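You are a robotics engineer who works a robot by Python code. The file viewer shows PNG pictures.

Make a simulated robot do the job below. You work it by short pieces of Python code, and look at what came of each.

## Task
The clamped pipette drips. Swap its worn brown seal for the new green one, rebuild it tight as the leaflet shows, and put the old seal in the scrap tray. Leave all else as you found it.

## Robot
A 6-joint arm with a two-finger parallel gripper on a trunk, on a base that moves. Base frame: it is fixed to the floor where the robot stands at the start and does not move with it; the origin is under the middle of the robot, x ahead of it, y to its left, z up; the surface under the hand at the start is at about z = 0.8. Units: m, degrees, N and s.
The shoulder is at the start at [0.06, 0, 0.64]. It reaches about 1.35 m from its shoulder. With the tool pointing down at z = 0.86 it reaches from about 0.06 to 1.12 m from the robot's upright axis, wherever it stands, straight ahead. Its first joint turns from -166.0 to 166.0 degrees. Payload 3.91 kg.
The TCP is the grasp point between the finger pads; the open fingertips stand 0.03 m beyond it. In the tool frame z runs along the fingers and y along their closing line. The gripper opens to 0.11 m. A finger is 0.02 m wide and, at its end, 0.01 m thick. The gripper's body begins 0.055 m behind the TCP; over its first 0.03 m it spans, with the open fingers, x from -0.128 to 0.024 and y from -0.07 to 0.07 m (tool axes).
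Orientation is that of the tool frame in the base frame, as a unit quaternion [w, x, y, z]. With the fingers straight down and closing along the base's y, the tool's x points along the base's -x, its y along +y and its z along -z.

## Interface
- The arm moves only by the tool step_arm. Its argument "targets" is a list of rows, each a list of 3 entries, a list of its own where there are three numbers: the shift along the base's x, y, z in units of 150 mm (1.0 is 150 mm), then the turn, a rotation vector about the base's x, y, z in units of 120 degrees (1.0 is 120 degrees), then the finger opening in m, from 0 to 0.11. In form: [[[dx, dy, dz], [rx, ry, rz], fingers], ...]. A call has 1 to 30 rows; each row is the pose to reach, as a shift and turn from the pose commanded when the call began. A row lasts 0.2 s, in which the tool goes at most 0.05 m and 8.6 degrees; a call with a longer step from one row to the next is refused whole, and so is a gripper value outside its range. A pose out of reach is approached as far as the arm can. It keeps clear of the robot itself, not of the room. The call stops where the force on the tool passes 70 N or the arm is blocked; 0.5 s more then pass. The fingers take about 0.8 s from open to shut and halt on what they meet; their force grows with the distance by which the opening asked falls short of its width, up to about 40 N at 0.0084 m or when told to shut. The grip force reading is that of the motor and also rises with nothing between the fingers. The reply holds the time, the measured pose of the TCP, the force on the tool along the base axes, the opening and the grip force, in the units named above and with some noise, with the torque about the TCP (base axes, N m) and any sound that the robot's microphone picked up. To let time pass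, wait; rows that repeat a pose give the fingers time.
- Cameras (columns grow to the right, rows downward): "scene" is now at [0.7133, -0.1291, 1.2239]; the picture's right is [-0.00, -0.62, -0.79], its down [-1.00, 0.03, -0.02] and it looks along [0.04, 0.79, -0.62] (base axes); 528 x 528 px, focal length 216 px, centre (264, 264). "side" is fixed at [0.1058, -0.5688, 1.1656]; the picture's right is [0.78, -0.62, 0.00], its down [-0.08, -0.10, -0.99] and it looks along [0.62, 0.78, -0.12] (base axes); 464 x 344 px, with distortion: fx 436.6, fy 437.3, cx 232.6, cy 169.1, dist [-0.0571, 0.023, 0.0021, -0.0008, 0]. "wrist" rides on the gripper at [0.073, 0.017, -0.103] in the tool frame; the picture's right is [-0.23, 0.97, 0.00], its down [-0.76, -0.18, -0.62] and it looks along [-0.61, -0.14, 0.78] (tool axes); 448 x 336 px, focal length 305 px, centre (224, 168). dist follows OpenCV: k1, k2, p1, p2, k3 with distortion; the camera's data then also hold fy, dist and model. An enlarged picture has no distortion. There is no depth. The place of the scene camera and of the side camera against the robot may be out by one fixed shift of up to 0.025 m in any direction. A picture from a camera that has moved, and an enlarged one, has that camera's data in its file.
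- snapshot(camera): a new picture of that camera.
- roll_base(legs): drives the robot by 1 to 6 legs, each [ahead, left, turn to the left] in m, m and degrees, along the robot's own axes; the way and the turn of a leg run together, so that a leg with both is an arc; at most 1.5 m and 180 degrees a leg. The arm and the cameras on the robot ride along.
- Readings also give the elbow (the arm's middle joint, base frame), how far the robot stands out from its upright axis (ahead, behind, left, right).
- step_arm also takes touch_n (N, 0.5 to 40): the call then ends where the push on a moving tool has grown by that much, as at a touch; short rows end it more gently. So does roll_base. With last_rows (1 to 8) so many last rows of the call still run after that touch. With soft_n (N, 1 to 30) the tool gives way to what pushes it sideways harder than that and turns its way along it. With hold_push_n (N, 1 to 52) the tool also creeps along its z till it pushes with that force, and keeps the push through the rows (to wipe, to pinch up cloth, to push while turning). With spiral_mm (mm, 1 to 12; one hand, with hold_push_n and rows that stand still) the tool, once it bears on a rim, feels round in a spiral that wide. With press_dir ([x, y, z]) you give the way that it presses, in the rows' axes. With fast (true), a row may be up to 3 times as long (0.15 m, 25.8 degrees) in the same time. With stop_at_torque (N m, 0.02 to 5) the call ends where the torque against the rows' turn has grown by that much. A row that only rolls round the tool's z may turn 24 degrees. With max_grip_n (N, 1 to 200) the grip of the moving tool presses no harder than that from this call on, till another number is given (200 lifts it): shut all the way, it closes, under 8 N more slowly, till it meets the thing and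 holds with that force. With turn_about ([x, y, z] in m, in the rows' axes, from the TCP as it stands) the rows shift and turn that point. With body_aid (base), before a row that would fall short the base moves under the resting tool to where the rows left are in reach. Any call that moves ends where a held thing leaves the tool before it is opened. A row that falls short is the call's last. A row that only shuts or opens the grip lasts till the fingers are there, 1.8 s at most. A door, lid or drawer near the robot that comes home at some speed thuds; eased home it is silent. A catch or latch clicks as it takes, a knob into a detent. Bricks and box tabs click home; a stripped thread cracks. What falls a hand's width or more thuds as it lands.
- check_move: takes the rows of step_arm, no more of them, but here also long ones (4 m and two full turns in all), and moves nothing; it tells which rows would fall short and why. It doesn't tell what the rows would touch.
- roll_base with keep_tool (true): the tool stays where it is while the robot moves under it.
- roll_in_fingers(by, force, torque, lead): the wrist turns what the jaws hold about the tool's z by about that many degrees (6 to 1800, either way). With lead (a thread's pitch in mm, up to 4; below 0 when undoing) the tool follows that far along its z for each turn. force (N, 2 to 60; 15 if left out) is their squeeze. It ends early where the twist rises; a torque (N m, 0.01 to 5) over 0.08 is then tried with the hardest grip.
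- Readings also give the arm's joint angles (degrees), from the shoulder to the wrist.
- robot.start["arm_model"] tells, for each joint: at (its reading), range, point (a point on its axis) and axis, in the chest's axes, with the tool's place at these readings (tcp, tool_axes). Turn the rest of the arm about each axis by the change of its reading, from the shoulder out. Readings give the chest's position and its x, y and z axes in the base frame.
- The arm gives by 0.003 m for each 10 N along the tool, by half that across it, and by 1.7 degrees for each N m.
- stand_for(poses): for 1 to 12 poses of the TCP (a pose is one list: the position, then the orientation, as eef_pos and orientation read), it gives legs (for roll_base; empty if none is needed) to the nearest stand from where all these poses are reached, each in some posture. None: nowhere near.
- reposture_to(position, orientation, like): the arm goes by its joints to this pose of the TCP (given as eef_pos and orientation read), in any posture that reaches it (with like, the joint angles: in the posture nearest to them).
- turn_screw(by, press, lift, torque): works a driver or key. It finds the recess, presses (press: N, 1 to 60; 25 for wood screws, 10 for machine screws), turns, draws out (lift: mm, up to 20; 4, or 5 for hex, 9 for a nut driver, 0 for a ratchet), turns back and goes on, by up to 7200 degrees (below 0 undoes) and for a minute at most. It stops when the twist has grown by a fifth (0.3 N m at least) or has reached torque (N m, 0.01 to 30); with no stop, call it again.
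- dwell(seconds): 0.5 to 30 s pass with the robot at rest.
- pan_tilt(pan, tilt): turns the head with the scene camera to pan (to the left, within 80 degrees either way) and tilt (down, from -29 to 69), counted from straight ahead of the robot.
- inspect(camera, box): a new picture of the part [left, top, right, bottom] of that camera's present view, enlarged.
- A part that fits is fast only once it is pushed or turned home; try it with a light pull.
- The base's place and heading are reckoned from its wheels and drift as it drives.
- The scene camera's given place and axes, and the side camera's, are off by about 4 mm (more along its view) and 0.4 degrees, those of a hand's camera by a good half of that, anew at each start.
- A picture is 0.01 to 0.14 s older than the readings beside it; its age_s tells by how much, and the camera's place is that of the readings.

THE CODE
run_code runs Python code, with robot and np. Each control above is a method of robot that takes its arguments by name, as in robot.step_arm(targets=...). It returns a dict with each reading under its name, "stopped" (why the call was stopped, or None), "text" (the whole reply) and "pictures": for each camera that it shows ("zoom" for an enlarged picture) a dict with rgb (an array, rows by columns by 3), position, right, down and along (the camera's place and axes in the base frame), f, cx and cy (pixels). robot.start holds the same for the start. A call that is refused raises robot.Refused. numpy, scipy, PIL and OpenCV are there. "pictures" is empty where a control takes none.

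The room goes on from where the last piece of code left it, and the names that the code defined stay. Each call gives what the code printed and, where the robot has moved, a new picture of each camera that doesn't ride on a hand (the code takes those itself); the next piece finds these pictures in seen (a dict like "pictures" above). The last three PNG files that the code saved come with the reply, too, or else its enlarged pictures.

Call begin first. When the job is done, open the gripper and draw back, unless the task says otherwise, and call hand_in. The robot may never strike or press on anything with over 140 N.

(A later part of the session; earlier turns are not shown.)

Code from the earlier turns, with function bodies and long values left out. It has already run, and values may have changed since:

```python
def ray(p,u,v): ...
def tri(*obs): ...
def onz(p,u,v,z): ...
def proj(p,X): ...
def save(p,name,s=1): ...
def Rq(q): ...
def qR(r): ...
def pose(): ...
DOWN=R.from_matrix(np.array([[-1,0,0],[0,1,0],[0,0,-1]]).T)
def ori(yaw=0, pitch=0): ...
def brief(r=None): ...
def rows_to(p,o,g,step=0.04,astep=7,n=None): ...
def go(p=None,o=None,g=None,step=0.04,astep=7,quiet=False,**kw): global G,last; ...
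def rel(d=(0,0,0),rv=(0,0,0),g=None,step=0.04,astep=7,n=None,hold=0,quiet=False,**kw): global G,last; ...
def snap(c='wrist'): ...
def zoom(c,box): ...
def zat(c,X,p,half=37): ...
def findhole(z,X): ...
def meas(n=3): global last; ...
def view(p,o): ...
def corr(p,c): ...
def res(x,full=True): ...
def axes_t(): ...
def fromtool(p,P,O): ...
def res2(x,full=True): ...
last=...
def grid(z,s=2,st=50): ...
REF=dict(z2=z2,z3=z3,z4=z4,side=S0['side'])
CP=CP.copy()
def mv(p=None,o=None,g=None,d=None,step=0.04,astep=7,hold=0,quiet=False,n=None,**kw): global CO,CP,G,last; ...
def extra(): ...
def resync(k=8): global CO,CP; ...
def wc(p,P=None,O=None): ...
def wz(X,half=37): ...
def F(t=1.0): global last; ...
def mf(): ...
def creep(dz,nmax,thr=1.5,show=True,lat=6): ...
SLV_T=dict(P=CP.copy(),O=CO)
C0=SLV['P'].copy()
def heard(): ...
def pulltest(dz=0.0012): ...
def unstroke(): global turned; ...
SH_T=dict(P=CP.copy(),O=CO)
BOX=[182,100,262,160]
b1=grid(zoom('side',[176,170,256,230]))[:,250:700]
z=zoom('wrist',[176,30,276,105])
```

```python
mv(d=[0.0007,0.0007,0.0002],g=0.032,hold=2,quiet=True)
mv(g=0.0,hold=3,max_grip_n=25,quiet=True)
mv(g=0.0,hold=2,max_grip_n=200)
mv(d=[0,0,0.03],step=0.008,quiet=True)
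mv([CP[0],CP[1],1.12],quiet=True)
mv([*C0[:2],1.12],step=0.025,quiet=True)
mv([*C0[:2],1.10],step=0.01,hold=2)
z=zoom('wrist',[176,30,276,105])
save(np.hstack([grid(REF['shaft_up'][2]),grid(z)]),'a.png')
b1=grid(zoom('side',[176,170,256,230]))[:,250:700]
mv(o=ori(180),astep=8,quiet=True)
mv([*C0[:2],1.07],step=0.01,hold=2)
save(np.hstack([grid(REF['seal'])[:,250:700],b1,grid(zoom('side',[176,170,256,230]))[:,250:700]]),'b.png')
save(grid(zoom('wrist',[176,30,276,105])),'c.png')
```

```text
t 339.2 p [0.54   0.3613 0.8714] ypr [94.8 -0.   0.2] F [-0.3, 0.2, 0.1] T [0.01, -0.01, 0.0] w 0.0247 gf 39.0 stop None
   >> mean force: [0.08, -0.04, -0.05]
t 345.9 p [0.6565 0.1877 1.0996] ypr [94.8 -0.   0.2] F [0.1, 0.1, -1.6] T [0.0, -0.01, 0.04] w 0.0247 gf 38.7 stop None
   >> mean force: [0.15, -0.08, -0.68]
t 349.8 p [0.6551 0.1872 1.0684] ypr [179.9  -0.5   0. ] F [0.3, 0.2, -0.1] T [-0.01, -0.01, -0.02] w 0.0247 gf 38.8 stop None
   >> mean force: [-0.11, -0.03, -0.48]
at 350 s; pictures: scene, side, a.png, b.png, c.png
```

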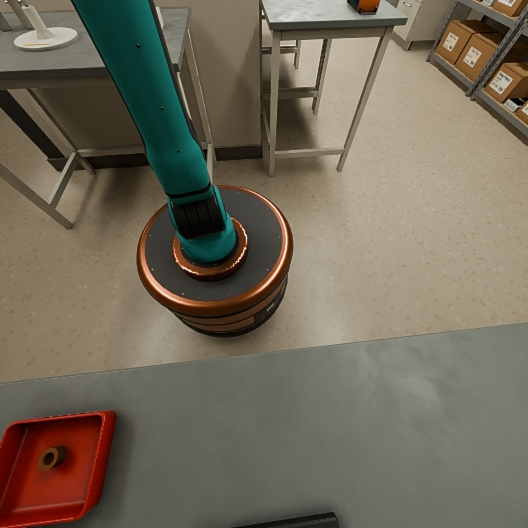

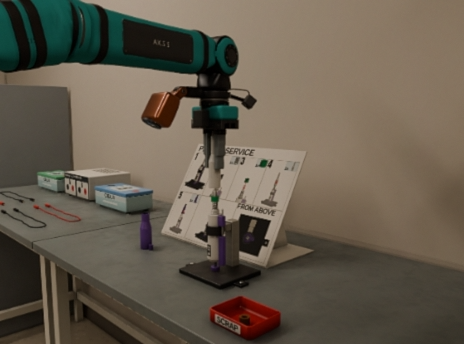

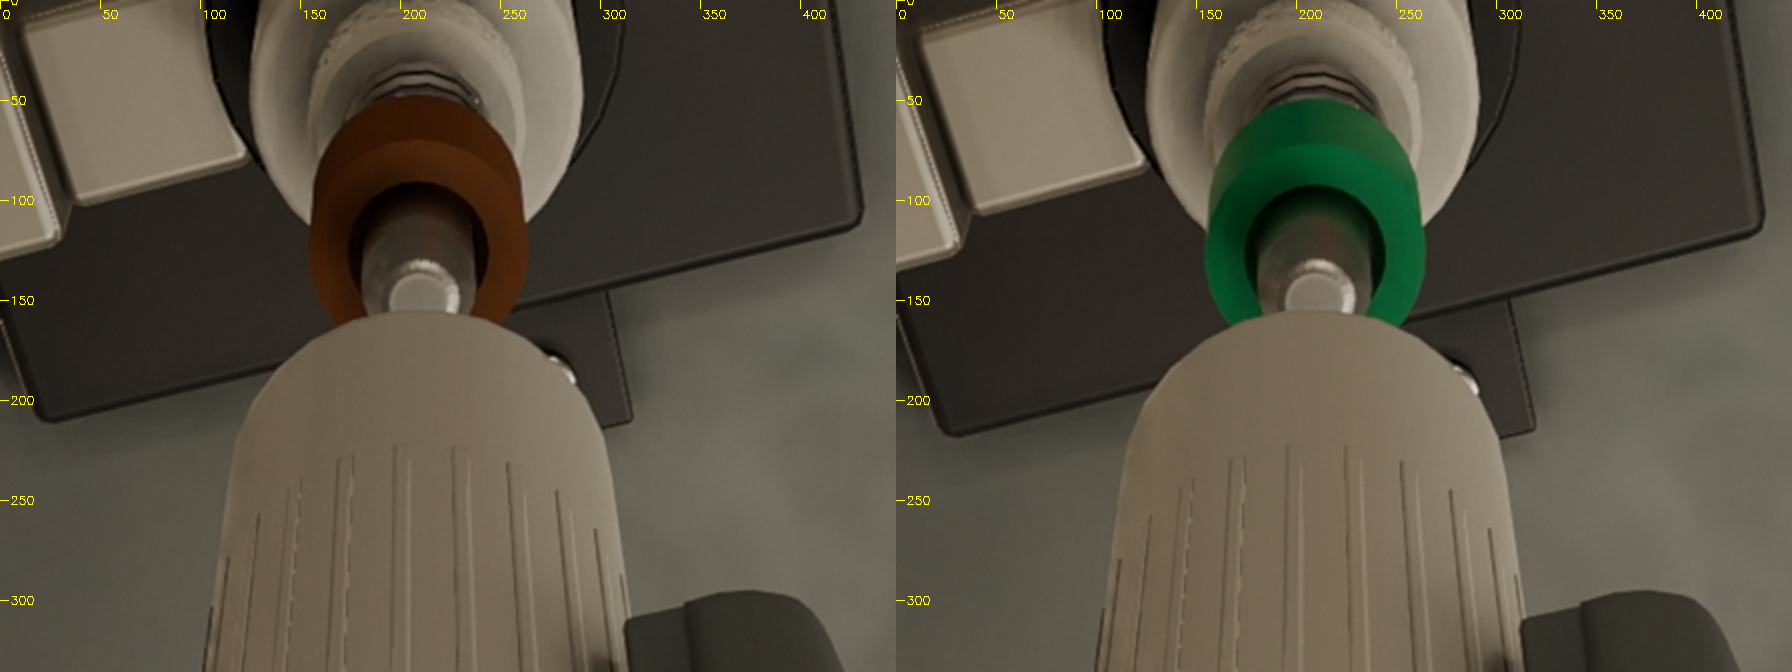

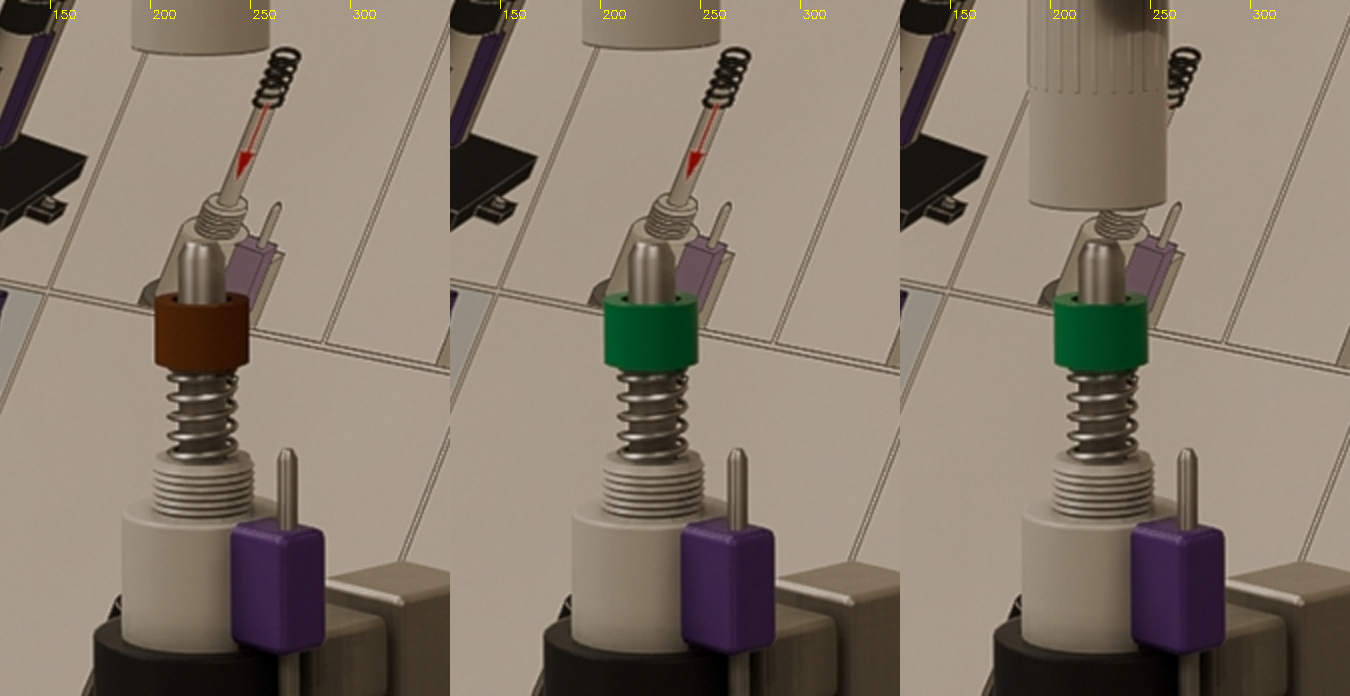

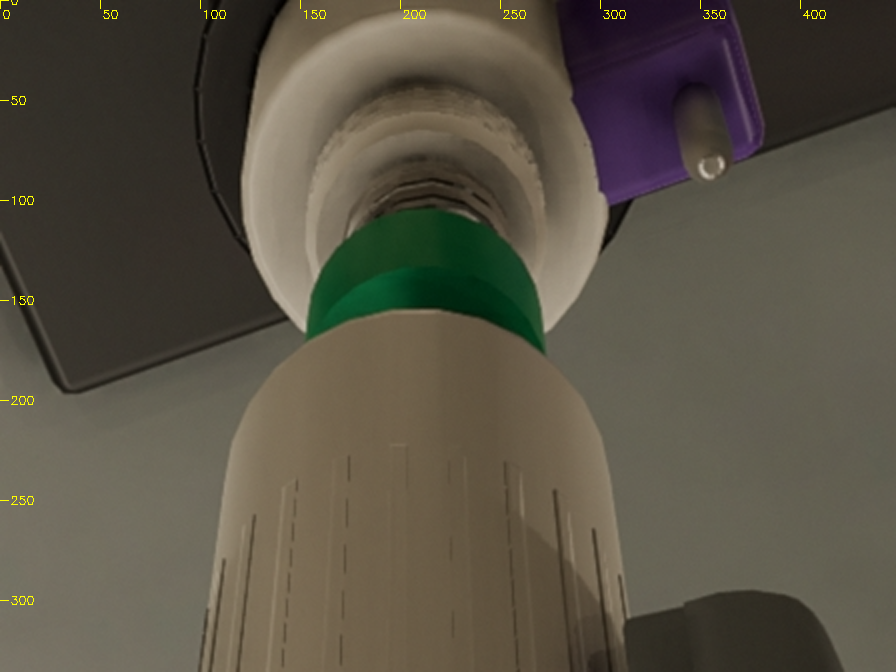

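```python
mv(d=[0.0004,-0.0005,-0.009],step=0.003,hold=2,quiet=True)
b1=grid(zoom('side',[176,170,256,230]))[:,250:700]
creep(-0.002,18,thr=2.5,lat=3.5)
save(np.hstack([b1,grid(zoom('side',[176,170,256,230]))[:,250:700]]),'b.png')
```

```text
1.059 [ 0.09  0.26 -0.25] [0.6547, 0.1868, 1.059] 0.0247 [] 
1.057 [-0.31  0.05  0.03] [0.6548, 0.1879, 1.0576] 0.0247 [] 
1.055 [ 0.03  0.43 -0.45] [0.6548, 0.1871, 1.0546] 0.0247 [] 
1.053 [ 0.07  0.08 -0.69] [0.6557, 0.1864, 1.0531] 0.0247 [] 
1.051 [ 0.08 -0.27  0.04] [0.6565, 0.1876, 1.0515] 0.0247 [] 
1.049 [-0.26 -0.08  0.19] [0.6548, 0.1862, 1.0494] 0.0247 [] 
1.047 [-0.03  0.31 -0.42] [0.656, 0.187, 1.0469] 0.0247 [] 
1.045 [-0.02  0.02  0.01] [0.6566, 0.1879, 1.0454] 0.0247 [] 
1.043 [-0.16  0.1  -0.27] [0.6565, 0.1873, 1.0436] 0.0247 [] 
1.041 [-0.12 -0.23 -0.29] [0.6549, 0.1865, 1.0399] 0.0247 [] 
1.039 [ 0.31  0.14 -0.59] [0.6553, 0.1883, 1.0384] 0.0247 [] 
1.037 [ 0.33 -0.14 -0.18] [0.656, 0.1875, 1.0364] 0.0247 [] 
1.035 [-0.1   0.47 -0.28] [0.6562, 0.1889, 1.0349] 0.0247 [] 
1.033 [ 0.11 -0.17 -0.19] [0.6553, 0.1863, 1.0331] 0.0247 [] 
1.031 [-0.11 -0.2  -0.28] [0.6565, 0.1874, 1.0297] 0.0247 [] 
1.029 [ 0.14  0.1  -0.24] [0.6555, 0.1881, 1.0288] 0.0247 [] 
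1.027 [-0.04  0.13 -0.28] [0.6565, 0.1865, 1.0272] 0.0247 [] 
1.025 [ 0.2  -0.06 -0.17] [0.6548, 0.186, 1.0259] 0.0247 []
at 367 s; pictures: scene, side, b.png
```

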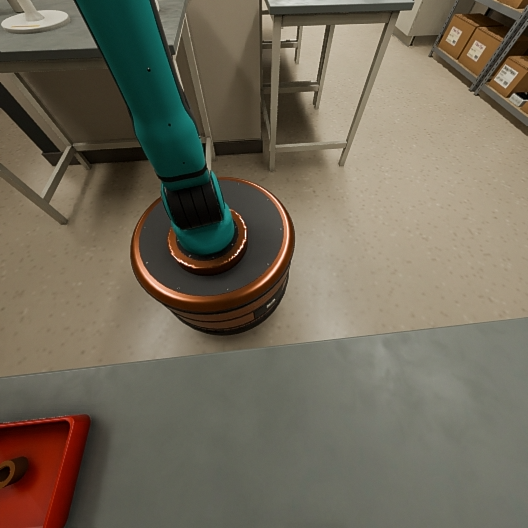

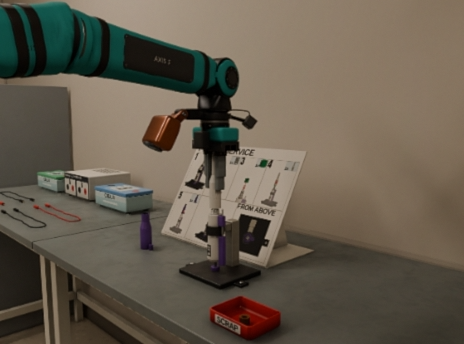

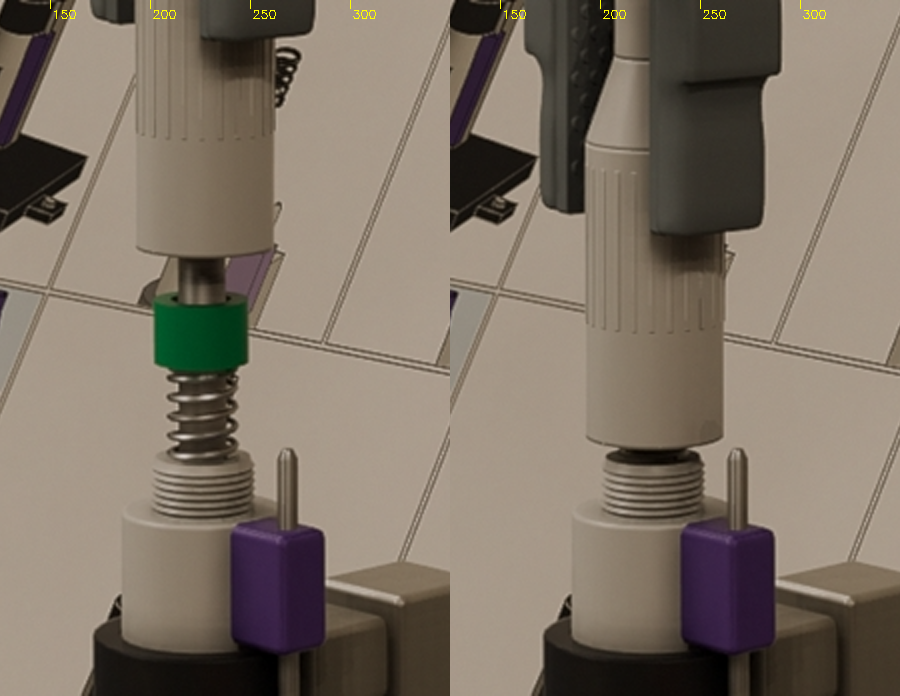

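```python
creep(-0.001,14,thr=4,lat=4)
save(np.hstack([grid(REF['shaft']),grid(zoom('side',[176,180,256,240]))]),'a.png')
```

```text
1.024 [ 0.09  0.09 -0.18] [0.6549, 0.1872, 1.0232] 0.0247 [] 
1.023 [ 0.02  0.11 -0.51] [0.6555, 0.187, 1.0215] 0.0247 [] 
1.022 [ 0.06  0.22 -0.14] [0.6555, 0.187, 1.0214] 0.0247 [] 
1.021 [-0.09 -0.18 -0.29] [0.6554, 0.1865, 1.0212] 0.0247 [] 
1.02 [-0.15  0.19 -0.22] [0.6556, 0.1876, 1.0203] 0.0247 [] 
1.019 [-0.29 -0.28 -0.02] [0.6553, 0.1883, 1.0191] 0.0247 [] 
1.018 [-0.06 -0.13 -0.43] [0.6545, 0.1868, 1.0182] 0.0246 [] 
1.017 [-0.08  0.07 -0.53] [0.6545, 0.1865, 1.0179] 0.0246 [] 
1.016 [-2.02  0.26  0.67] [0.6557, 0.1872, 1.0156] 0.0246 [] 
1.015 [-1.04 -0.77  2.92] [0.6556, 0.1873, 1.0156] 0.0246 [] 
1.014 [-3.44  0.29  5.27] [0.6557, 0.1872, 1.0156] 0.0246 []
at 377 s; pictures: scene, side, a.png
```

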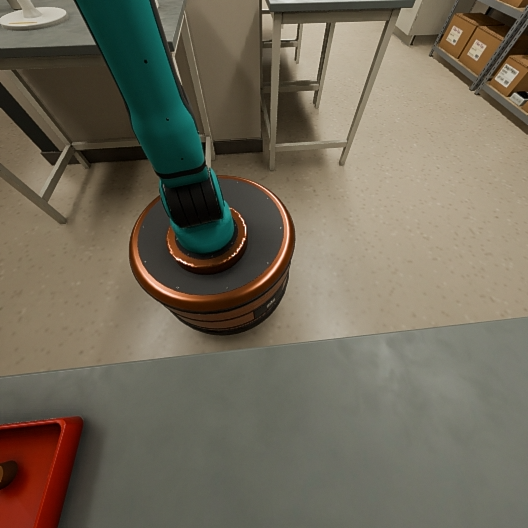

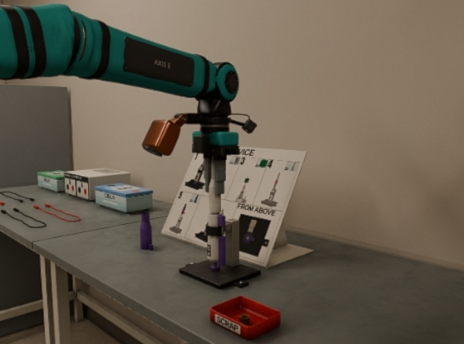

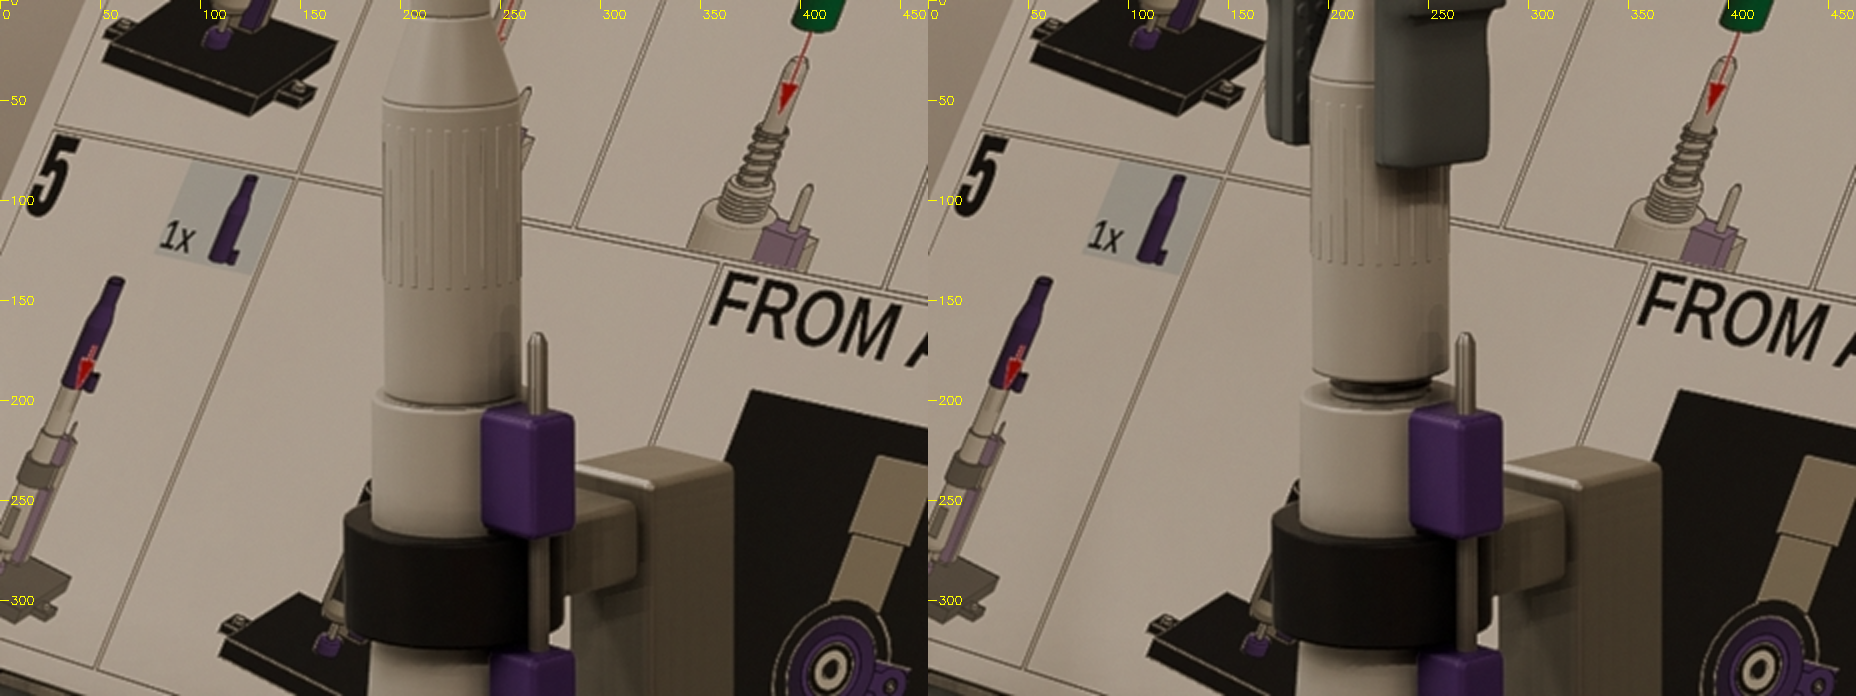

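```python
mv(d=[-0.0002,0,0.0003],hold=2,quiet=True);print(mf())
tin=0
for yaw in (160,130,95,60):
    mv(d=[0,0,-0.000125],o=ori(yaw),astep=6,hold=2,quiet=True,stop_at_torque=0.15)
    print(yaw,CP,mf(),last['wrist_torque'],heard(),last['stopped'])
    if last['stopped']: break
else:
    tin=120
    mv(d=[0,0,0.003],hold=3,quiet=True);print('pull',mf(),heard())
    mv(d=[0,0,-0.0018],hold=3,quiet=True);print(mf())
save(np.hstack([grid(REF['shaft']),grid(zoom('side',[176,180,256,240]))]),'a.png')
```

```text
[-4.22  0.85  5.84]
160 [0.6554 0.1872 1.0142] [-3.57  1.46  5.39] [0.01, 0.04, 0.05] [] None
130 [0.6554 0.1872 1.0141] [-1.73  0.48  5.91] [0.01, 0.03, 0.01] [] None
95 [0.6554 0.1872 1.0139] [-1.64  1.72  5.9 ] [-0.01, -0.01, 0.01] [] None
60 [0.6554 0.1872 1.0138] [1.78 2.25 5.51] [0.2, -0.13, 0.03] [] None
pull [-1.03  2.47 -0.77] []
[-0.73  2.93  1.21]
at 386 s; pictures: scene, side, a.png
```

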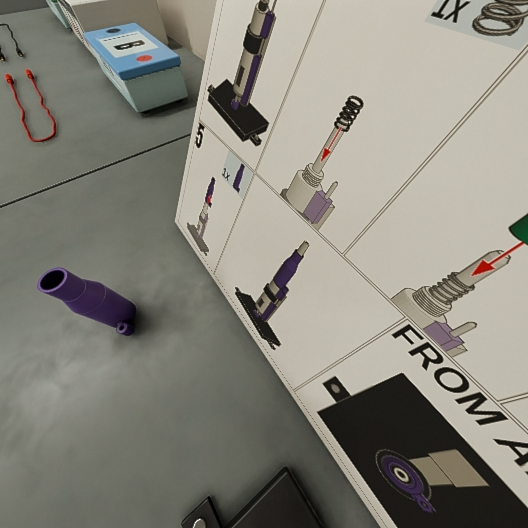

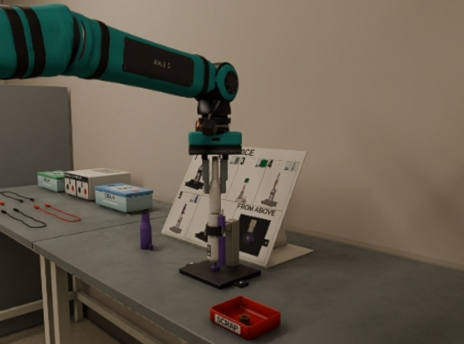

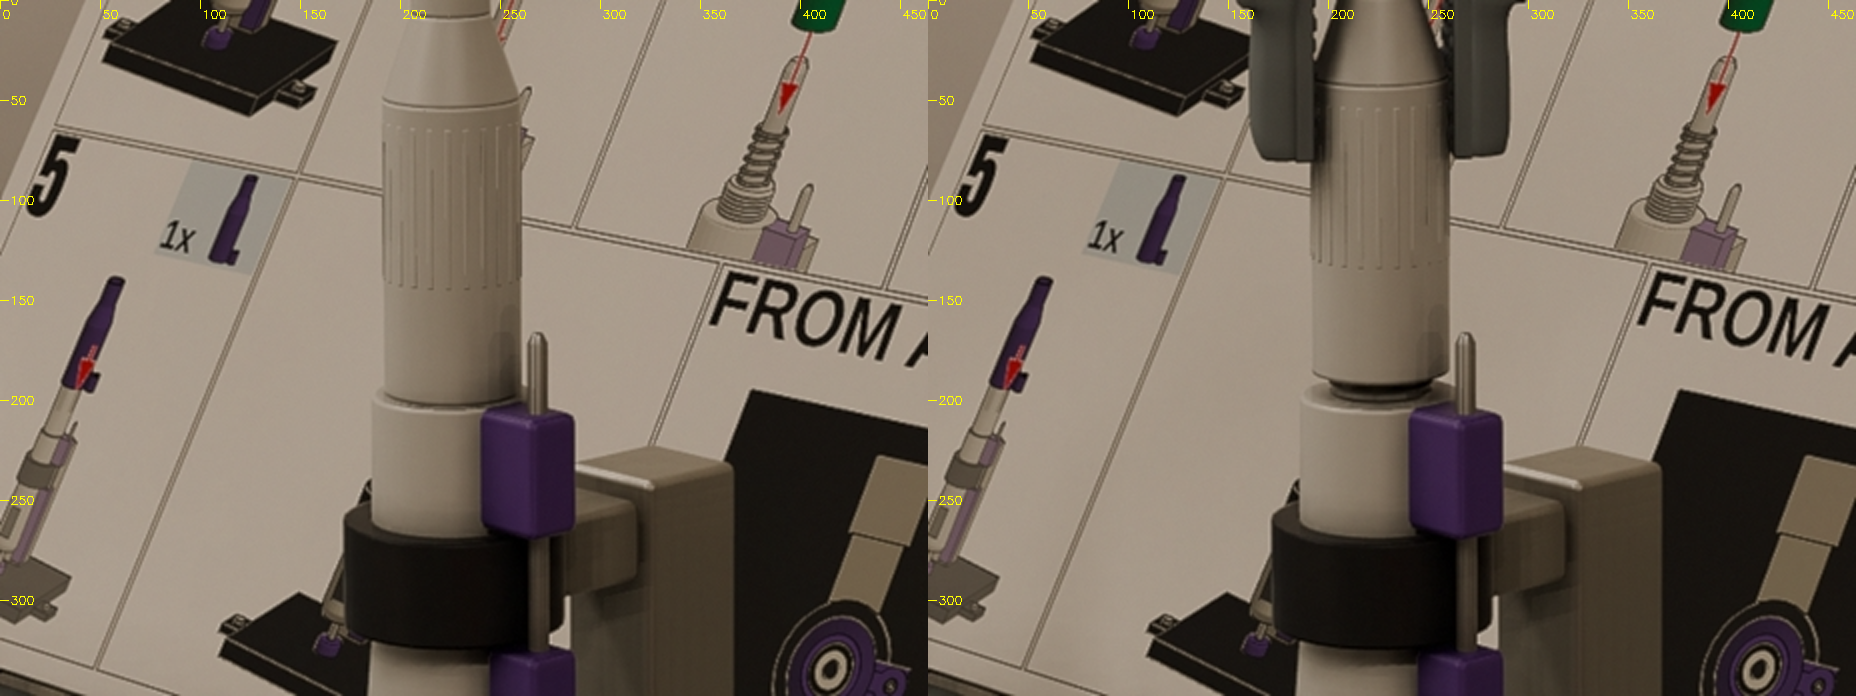

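```python
def yawnow(): return (pose()[1]*DOWN.inv()).as_euler('ZYX',degrees=True)[0]%360
def instroke(z,tq=0.12):
    global tin
    mv(g=0.036,hold=1,quiet=True)
    mv([C0[0],C0[1]-0.0001,z],o=ori(180),astep=20,quiet=True)
    mv(g=0.0,hold=2,quiet=True)
    mv(d=[0,0,-0.0007],o=ori(60),astep=5,hold=2,quiet=True,stop_at_torque=tq)
    tin+=180-yawnow()
    print(round(tin),CP,mf(),last['wrist_torque'],heard(),last['stopped'])
zz=1.017
for k in range(6):
    instroke(zz);zz-=0.0005
    if last['stopped'] or heard(): break
save(np.hstack([grid(REF['shaft']),grid(zoom('side',[176,180,256,240]))]),'a.png')
```

```text
240 [0.6552 0.1876 1.0163] [ 0.92 -0.72  0.64] [-0.03, -0.04, 0.02] [] None
360 [0.6552 0.1876 1.0158] [ 1.55 -0.22  0.75] [-0.02, -0.05, 0.02] [] None
480 [0.6552 0.1876 1.0153] [ 1.13 -0.16  0.77] [-0.02, -0.11, 0.02] [] None
600 [0.6552 0.1876 1.0148] [ 1.44 -0.83  1.05] [-0.02, -0.07, 0.04] [] None
720 [0.6552 0.1876 1.0143] [ 1.72 -0.18  1.28] [-0.02, -0.07, 0.03] [] None
840 [0.6552 0.1876 1.0138] [ 1.66 -0.58  0.53] [0.01, -0.05, -0.02] [] None
at 440 s; pictures: scene, side, a.png
```

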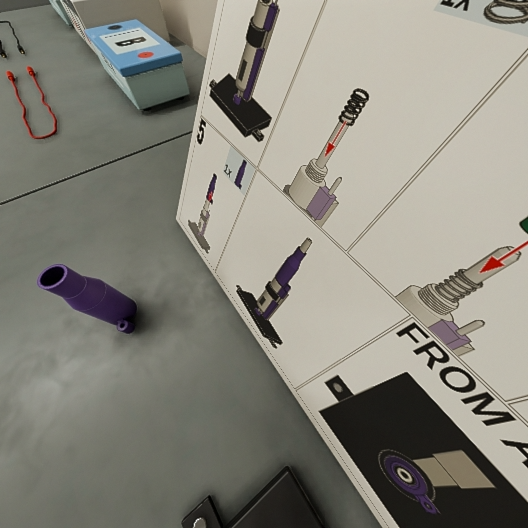

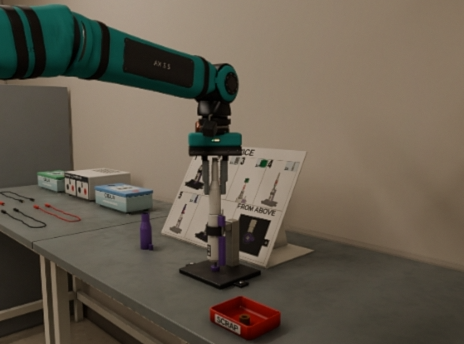

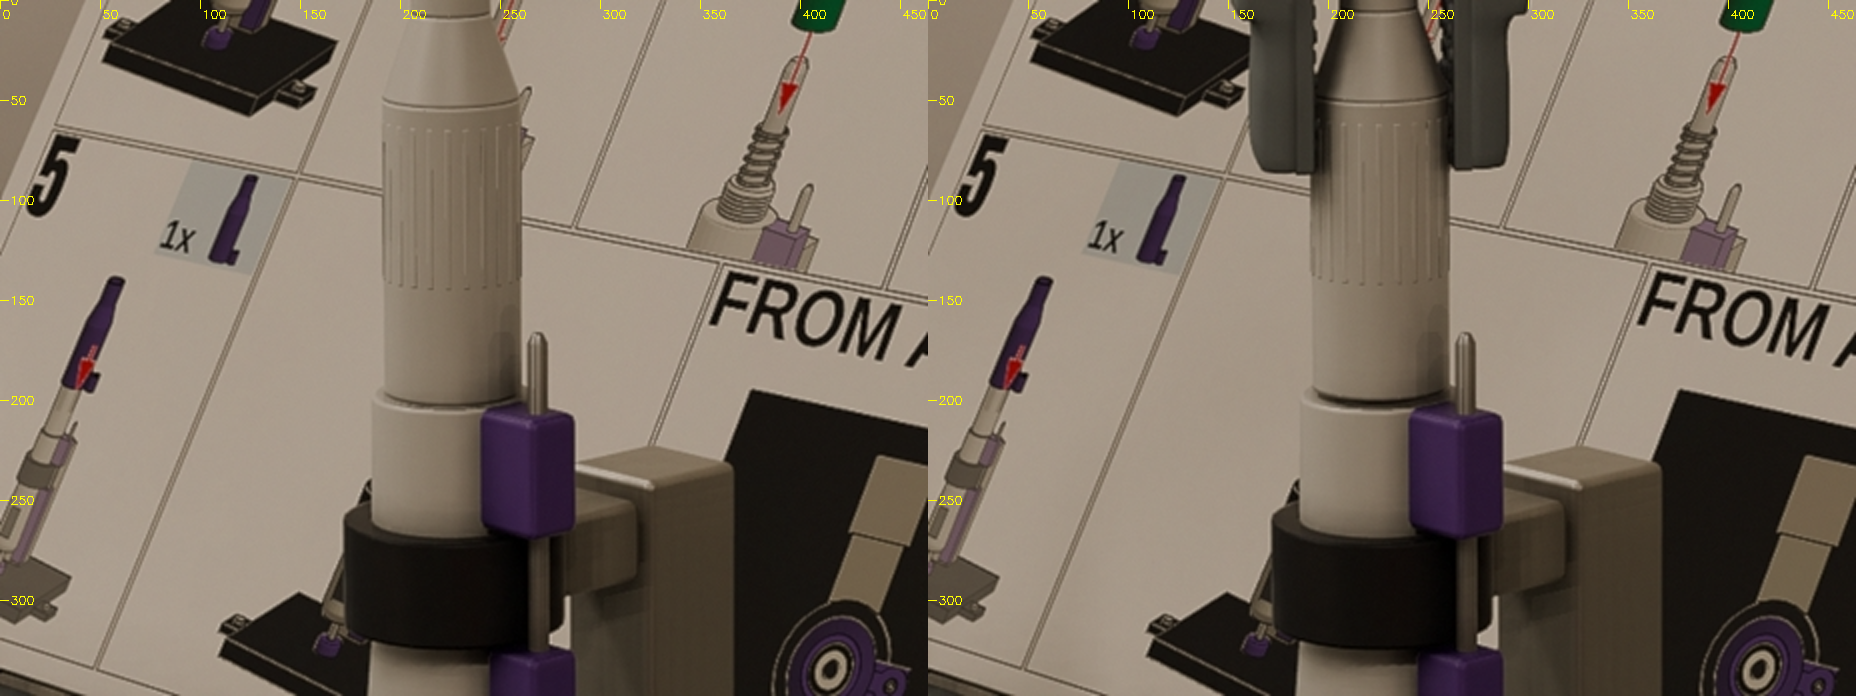

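```python
instroke(zz);zz-=0.0005
def tq(n=4):
    global last
    v=[]
    for i in range(n):
        last=robot.dwell(seconds=0.5);v.append(last['wrist_torque'][2])
    return np.mean(v)
if not last['stopped']:
    mv(g=0.036,hold=1,quiet=True)
    mv([C0[0],C0[1]-0.0001,zz],o=ori(180),astep=20,quiet=True)
    mv(g=0.0,hold=2,quiet=True)
    yaw=180
    while yaw>60:
        yaw-=6
        mv(d=[0,0,-0.00003],o=ori(yaw),astep=3,hold=1,quiet=True);t=last['wrist_torque'][2]
        print(yaw,round(yawnow(),1),t,last['contact_force'],heard())
        if t>0.11 or heard() or last['stopped']: break
save(np.hstack([grid(REF['shaft']),grid(zoom('side',[176,180,256,240]))]),'a.png')
```

```text
960 [0.6552 0.1876 1.0133] [-1.58 -0.03  1.03] [0.06, -0.01, 0.05] [] None
174 174.0 0.01 [-0.9, -3.1, -0.8] []
168 168.3 0.0 [-0.7, -3.2, 0.4] []
162 162.3 0.04 [1.0, -3.7, 1.2] []
156 156.3 0.04 [1.5, 0.3, 1.3] []
150 149.9 0.04 [2.4, -0.6, 1.5] []
144 144.0 0.0 [2.3, -1.2, -0.4] []
138 138.1 -0.01 [-0.8, 0.6, 0.0] []
132 132.2 0.03 [-2.4, 0.0, -0.2] []
126 126.3 0.02 [-1.5, 0.4, 0.0] []
120 120.3 0.05 [-1.3, -0.5, -0.3] []
114 114.2 0.03 [-1.3, -1.0, 0.9] []
108 108.0 0.03 [-1.4, -1.8, -0.1] []
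102 102.0 0.04 [-1.1, -2.1, -0.9] []
96 96.3 0.03 [-1.6, -1.3, -0.6] []
90 90.2 0.06 [-1.2, 0.9, -1.6] []
84 84.2 0.02 [0.0, 0.2, -3.0] []
78 78.0 0.09 [0.6, 0.3, -3.1] []
72 72.2 0.12 [1.2, -1.1, -2.6] []
at 470 s; pictures: scene, side, a.png
```

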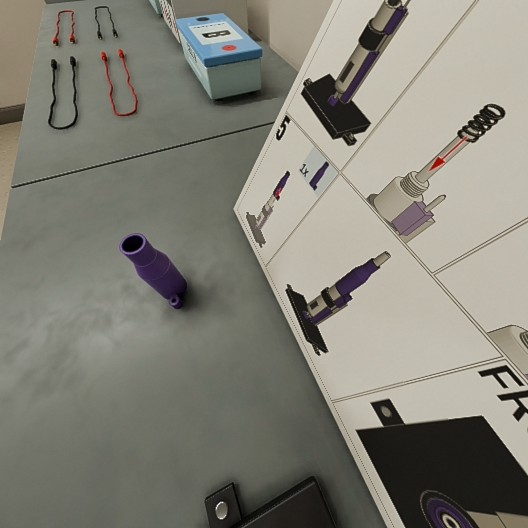

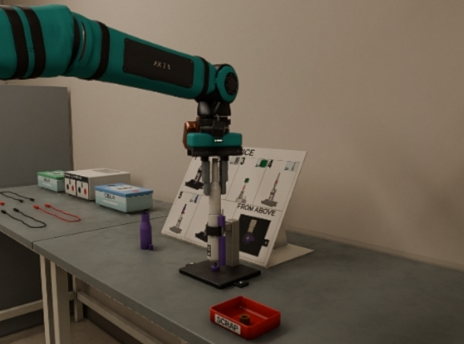

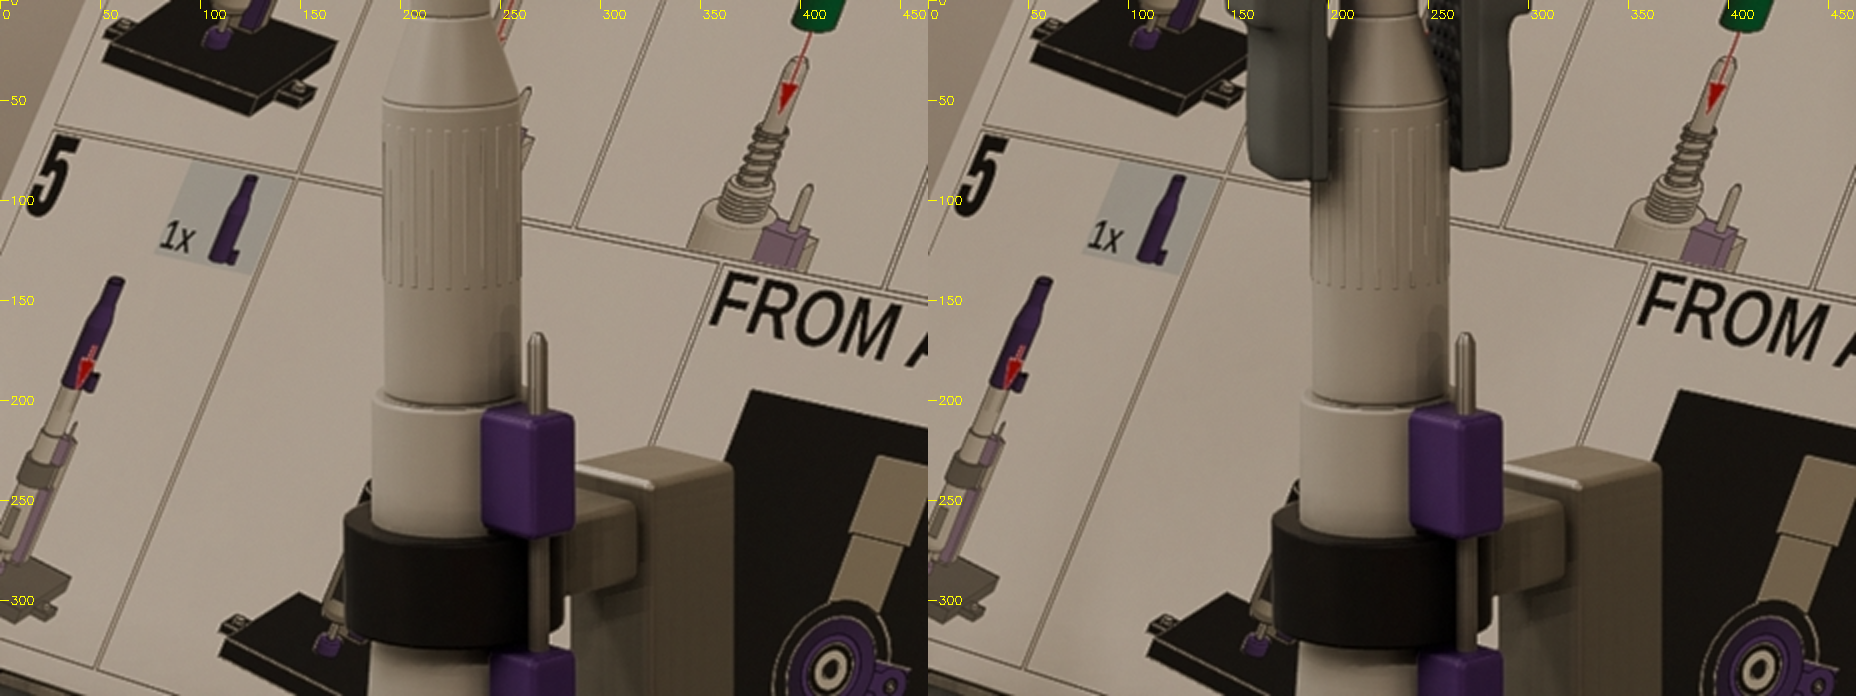

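```python
mv(d=[0,0,-0.0006],quiet=True)
while yaw>52:
    yaw-=2
    mv(o=ori(yaw),hold=1,quiet=True);h=heard();t0=last['wrist_torque'][2];t=tq(3)
    print(yaw,round(yawnow(),1),t0,round(t,3),last['contact_force'],h)
    if t>0.27 or h or last['stopped']: break
save(np.hstack([grid(REF['shaft']),grid(zoom('side',[176,180,256,240]))]),'a.png')
```

```text
70 70.4 0.13 0.17 [-3.0, 0.4, -0.9] []
68 68.4 0.14 0.147 [-4.0, -0.2, 0.3] []
66 66.3 0.17 0.16 [0.8, -1.1, 0.1] []
64 64.3 0.18 0.167 [-3.6, -0.1, -0.6] []
62 62.3 0.21 0.16 [-2.9, -1.3, -0.6] []
60 60.4 0.18 0.157 [-3.5, 0.3, -0.1] []
58 58.1 0.2 0.13 [-2.8, 0.0, 0.7] []
56 56.1 0.2 0.14 [-2.6, -0.2, 0.9] []
54 54.5 0.32 0.277 [-2.0, 0.8, 0.4] []
at 489 s; pictures: scene, side, a.png
```

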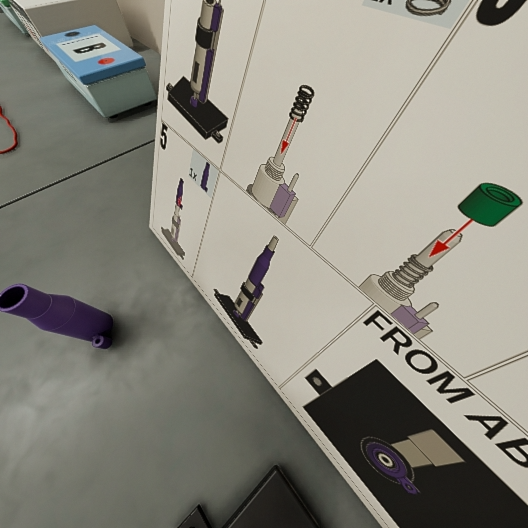

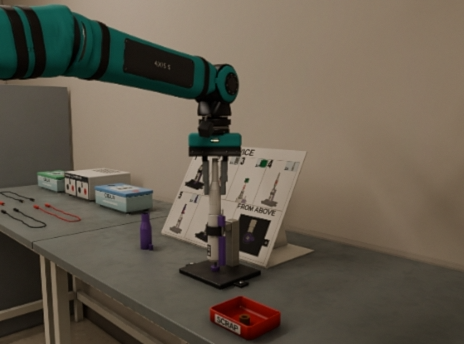

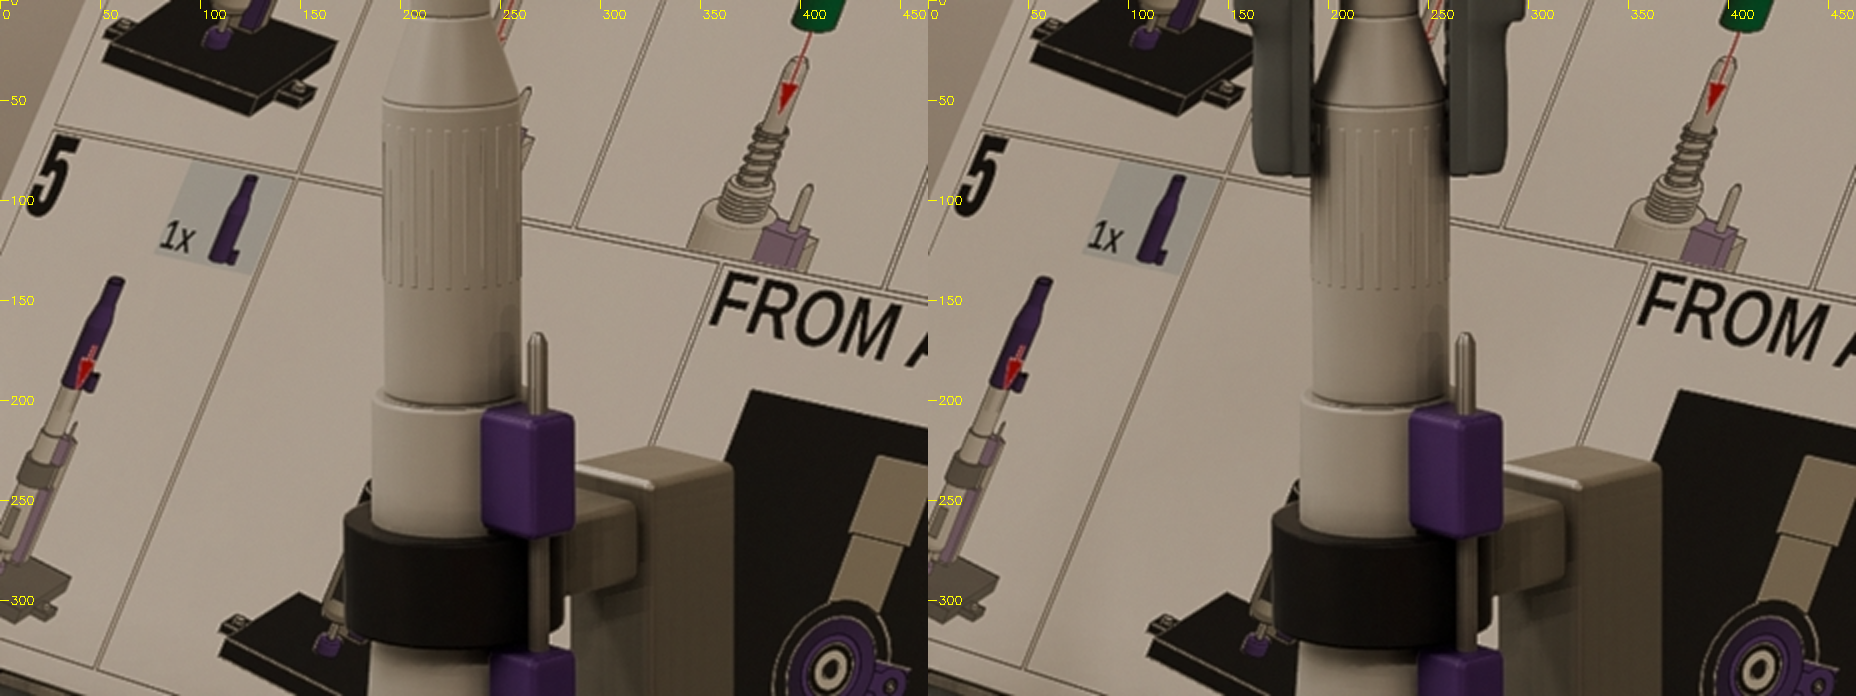

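```python
za=zoom('wrist',[176,60,256,120])
yaw-=0.8
mv(o=ori(yaw),hold=1,quiet=True);h=heard();t0=last['wrist_torque'][2];t=tq(3)
print(yaw,round(yawnow(),1),t0,round(t,3),last['contact_force'],h)
zb=zoom('wrist',[176,60,256,120])
save(np.hstack([grid(za),grid(zb)]),'a.png')
```

```text
53.2 53.5 0.34 0.283 [-3.0, -0.9, 0.0] []
at 491 s; pictures: scene, side, a.png
```

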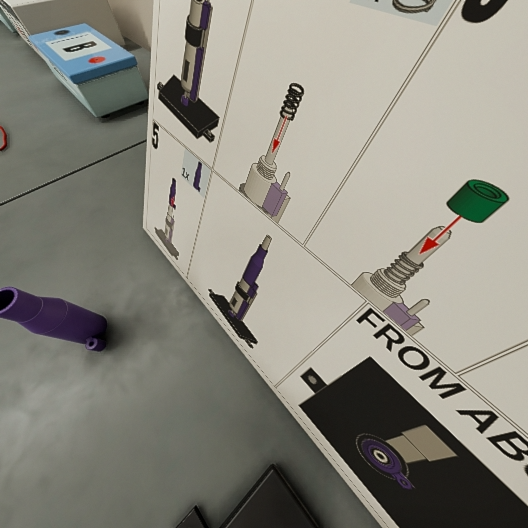

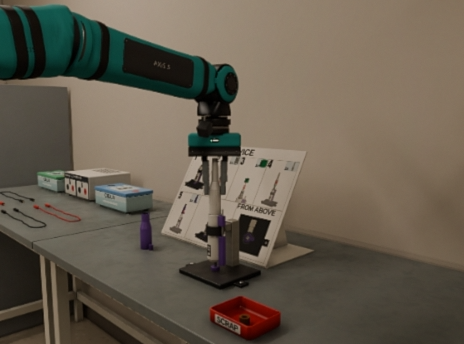

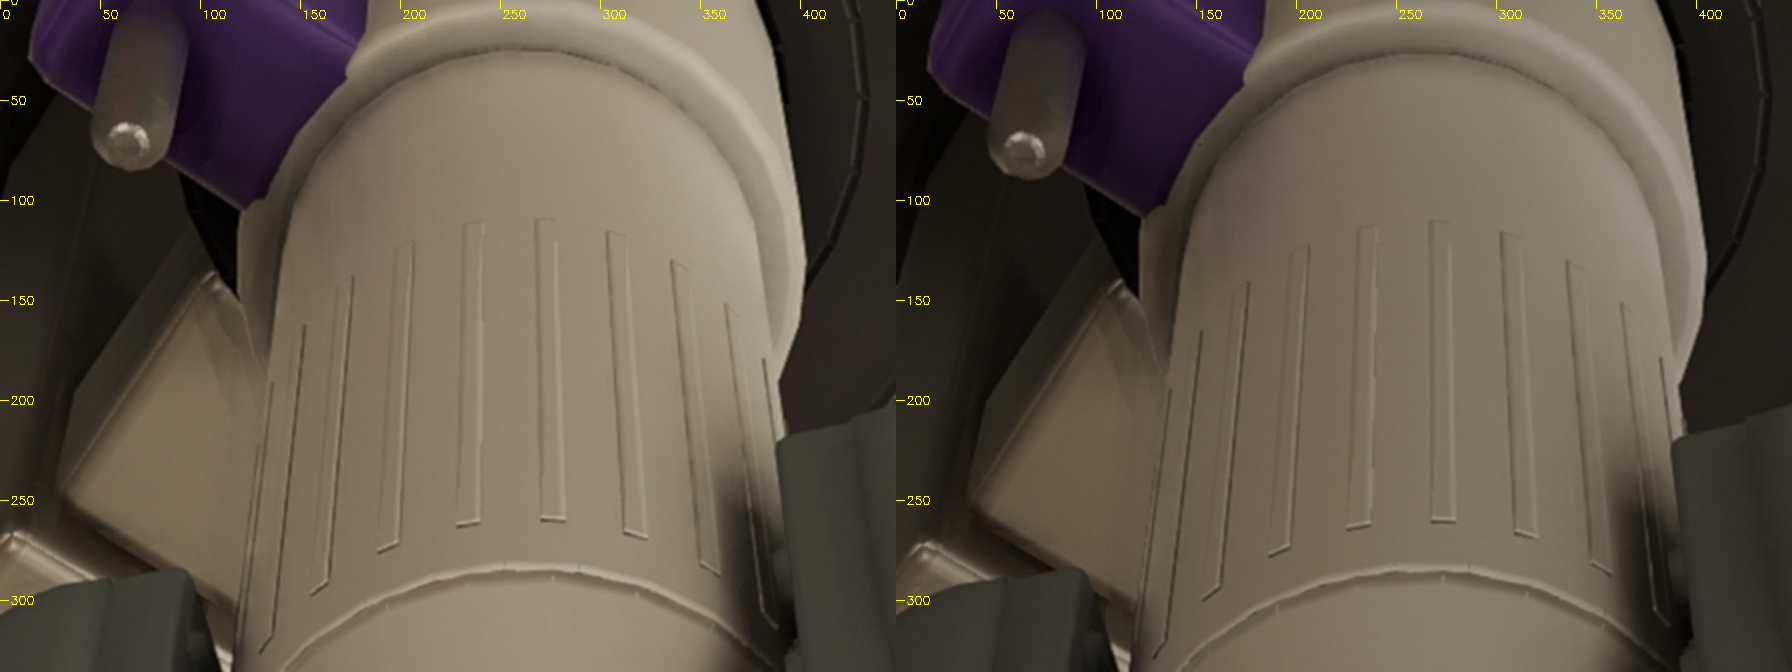

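```python
mv(g=0.05,hold=2,quiet=True)
mv(o=ori(95),quiet=True)
mv([*C0[:2],1.14],step=0.015,quiet=True)
z=zoom('side',[176,180,256,240])
save(np.hstack([grid(REF['shaft']),grid(z)]),'b.png')
mv([0.63,0.47,1.14],g=0.06,quiet=True)
mv([0.63,0.47,0.94],quiet=True)
mv([0.63,0.47,0.885],step=0.015,quiet=True)
mv(SLV_T['P']+[0,0,0.0003],step=0.005,hold=2)
z=zoom('wrist',[176,20,256,80])
save(np.hstack([grid(REF['lug_g']),grid(z)]),'a.png')
```

```text
t 502.8 p [0.6295 0.4692 0.8702] ypr [94.9  0.   0. ] F [-0.1, -0.2, 0.5] T [-0.01, 0.01, 0.02] w 0.0605 gf 0.0 stop None
   >> mean force: [-0.12, -0.25, -0.68]
at 503 s; pictures: scene, side, b.png, a.png
```

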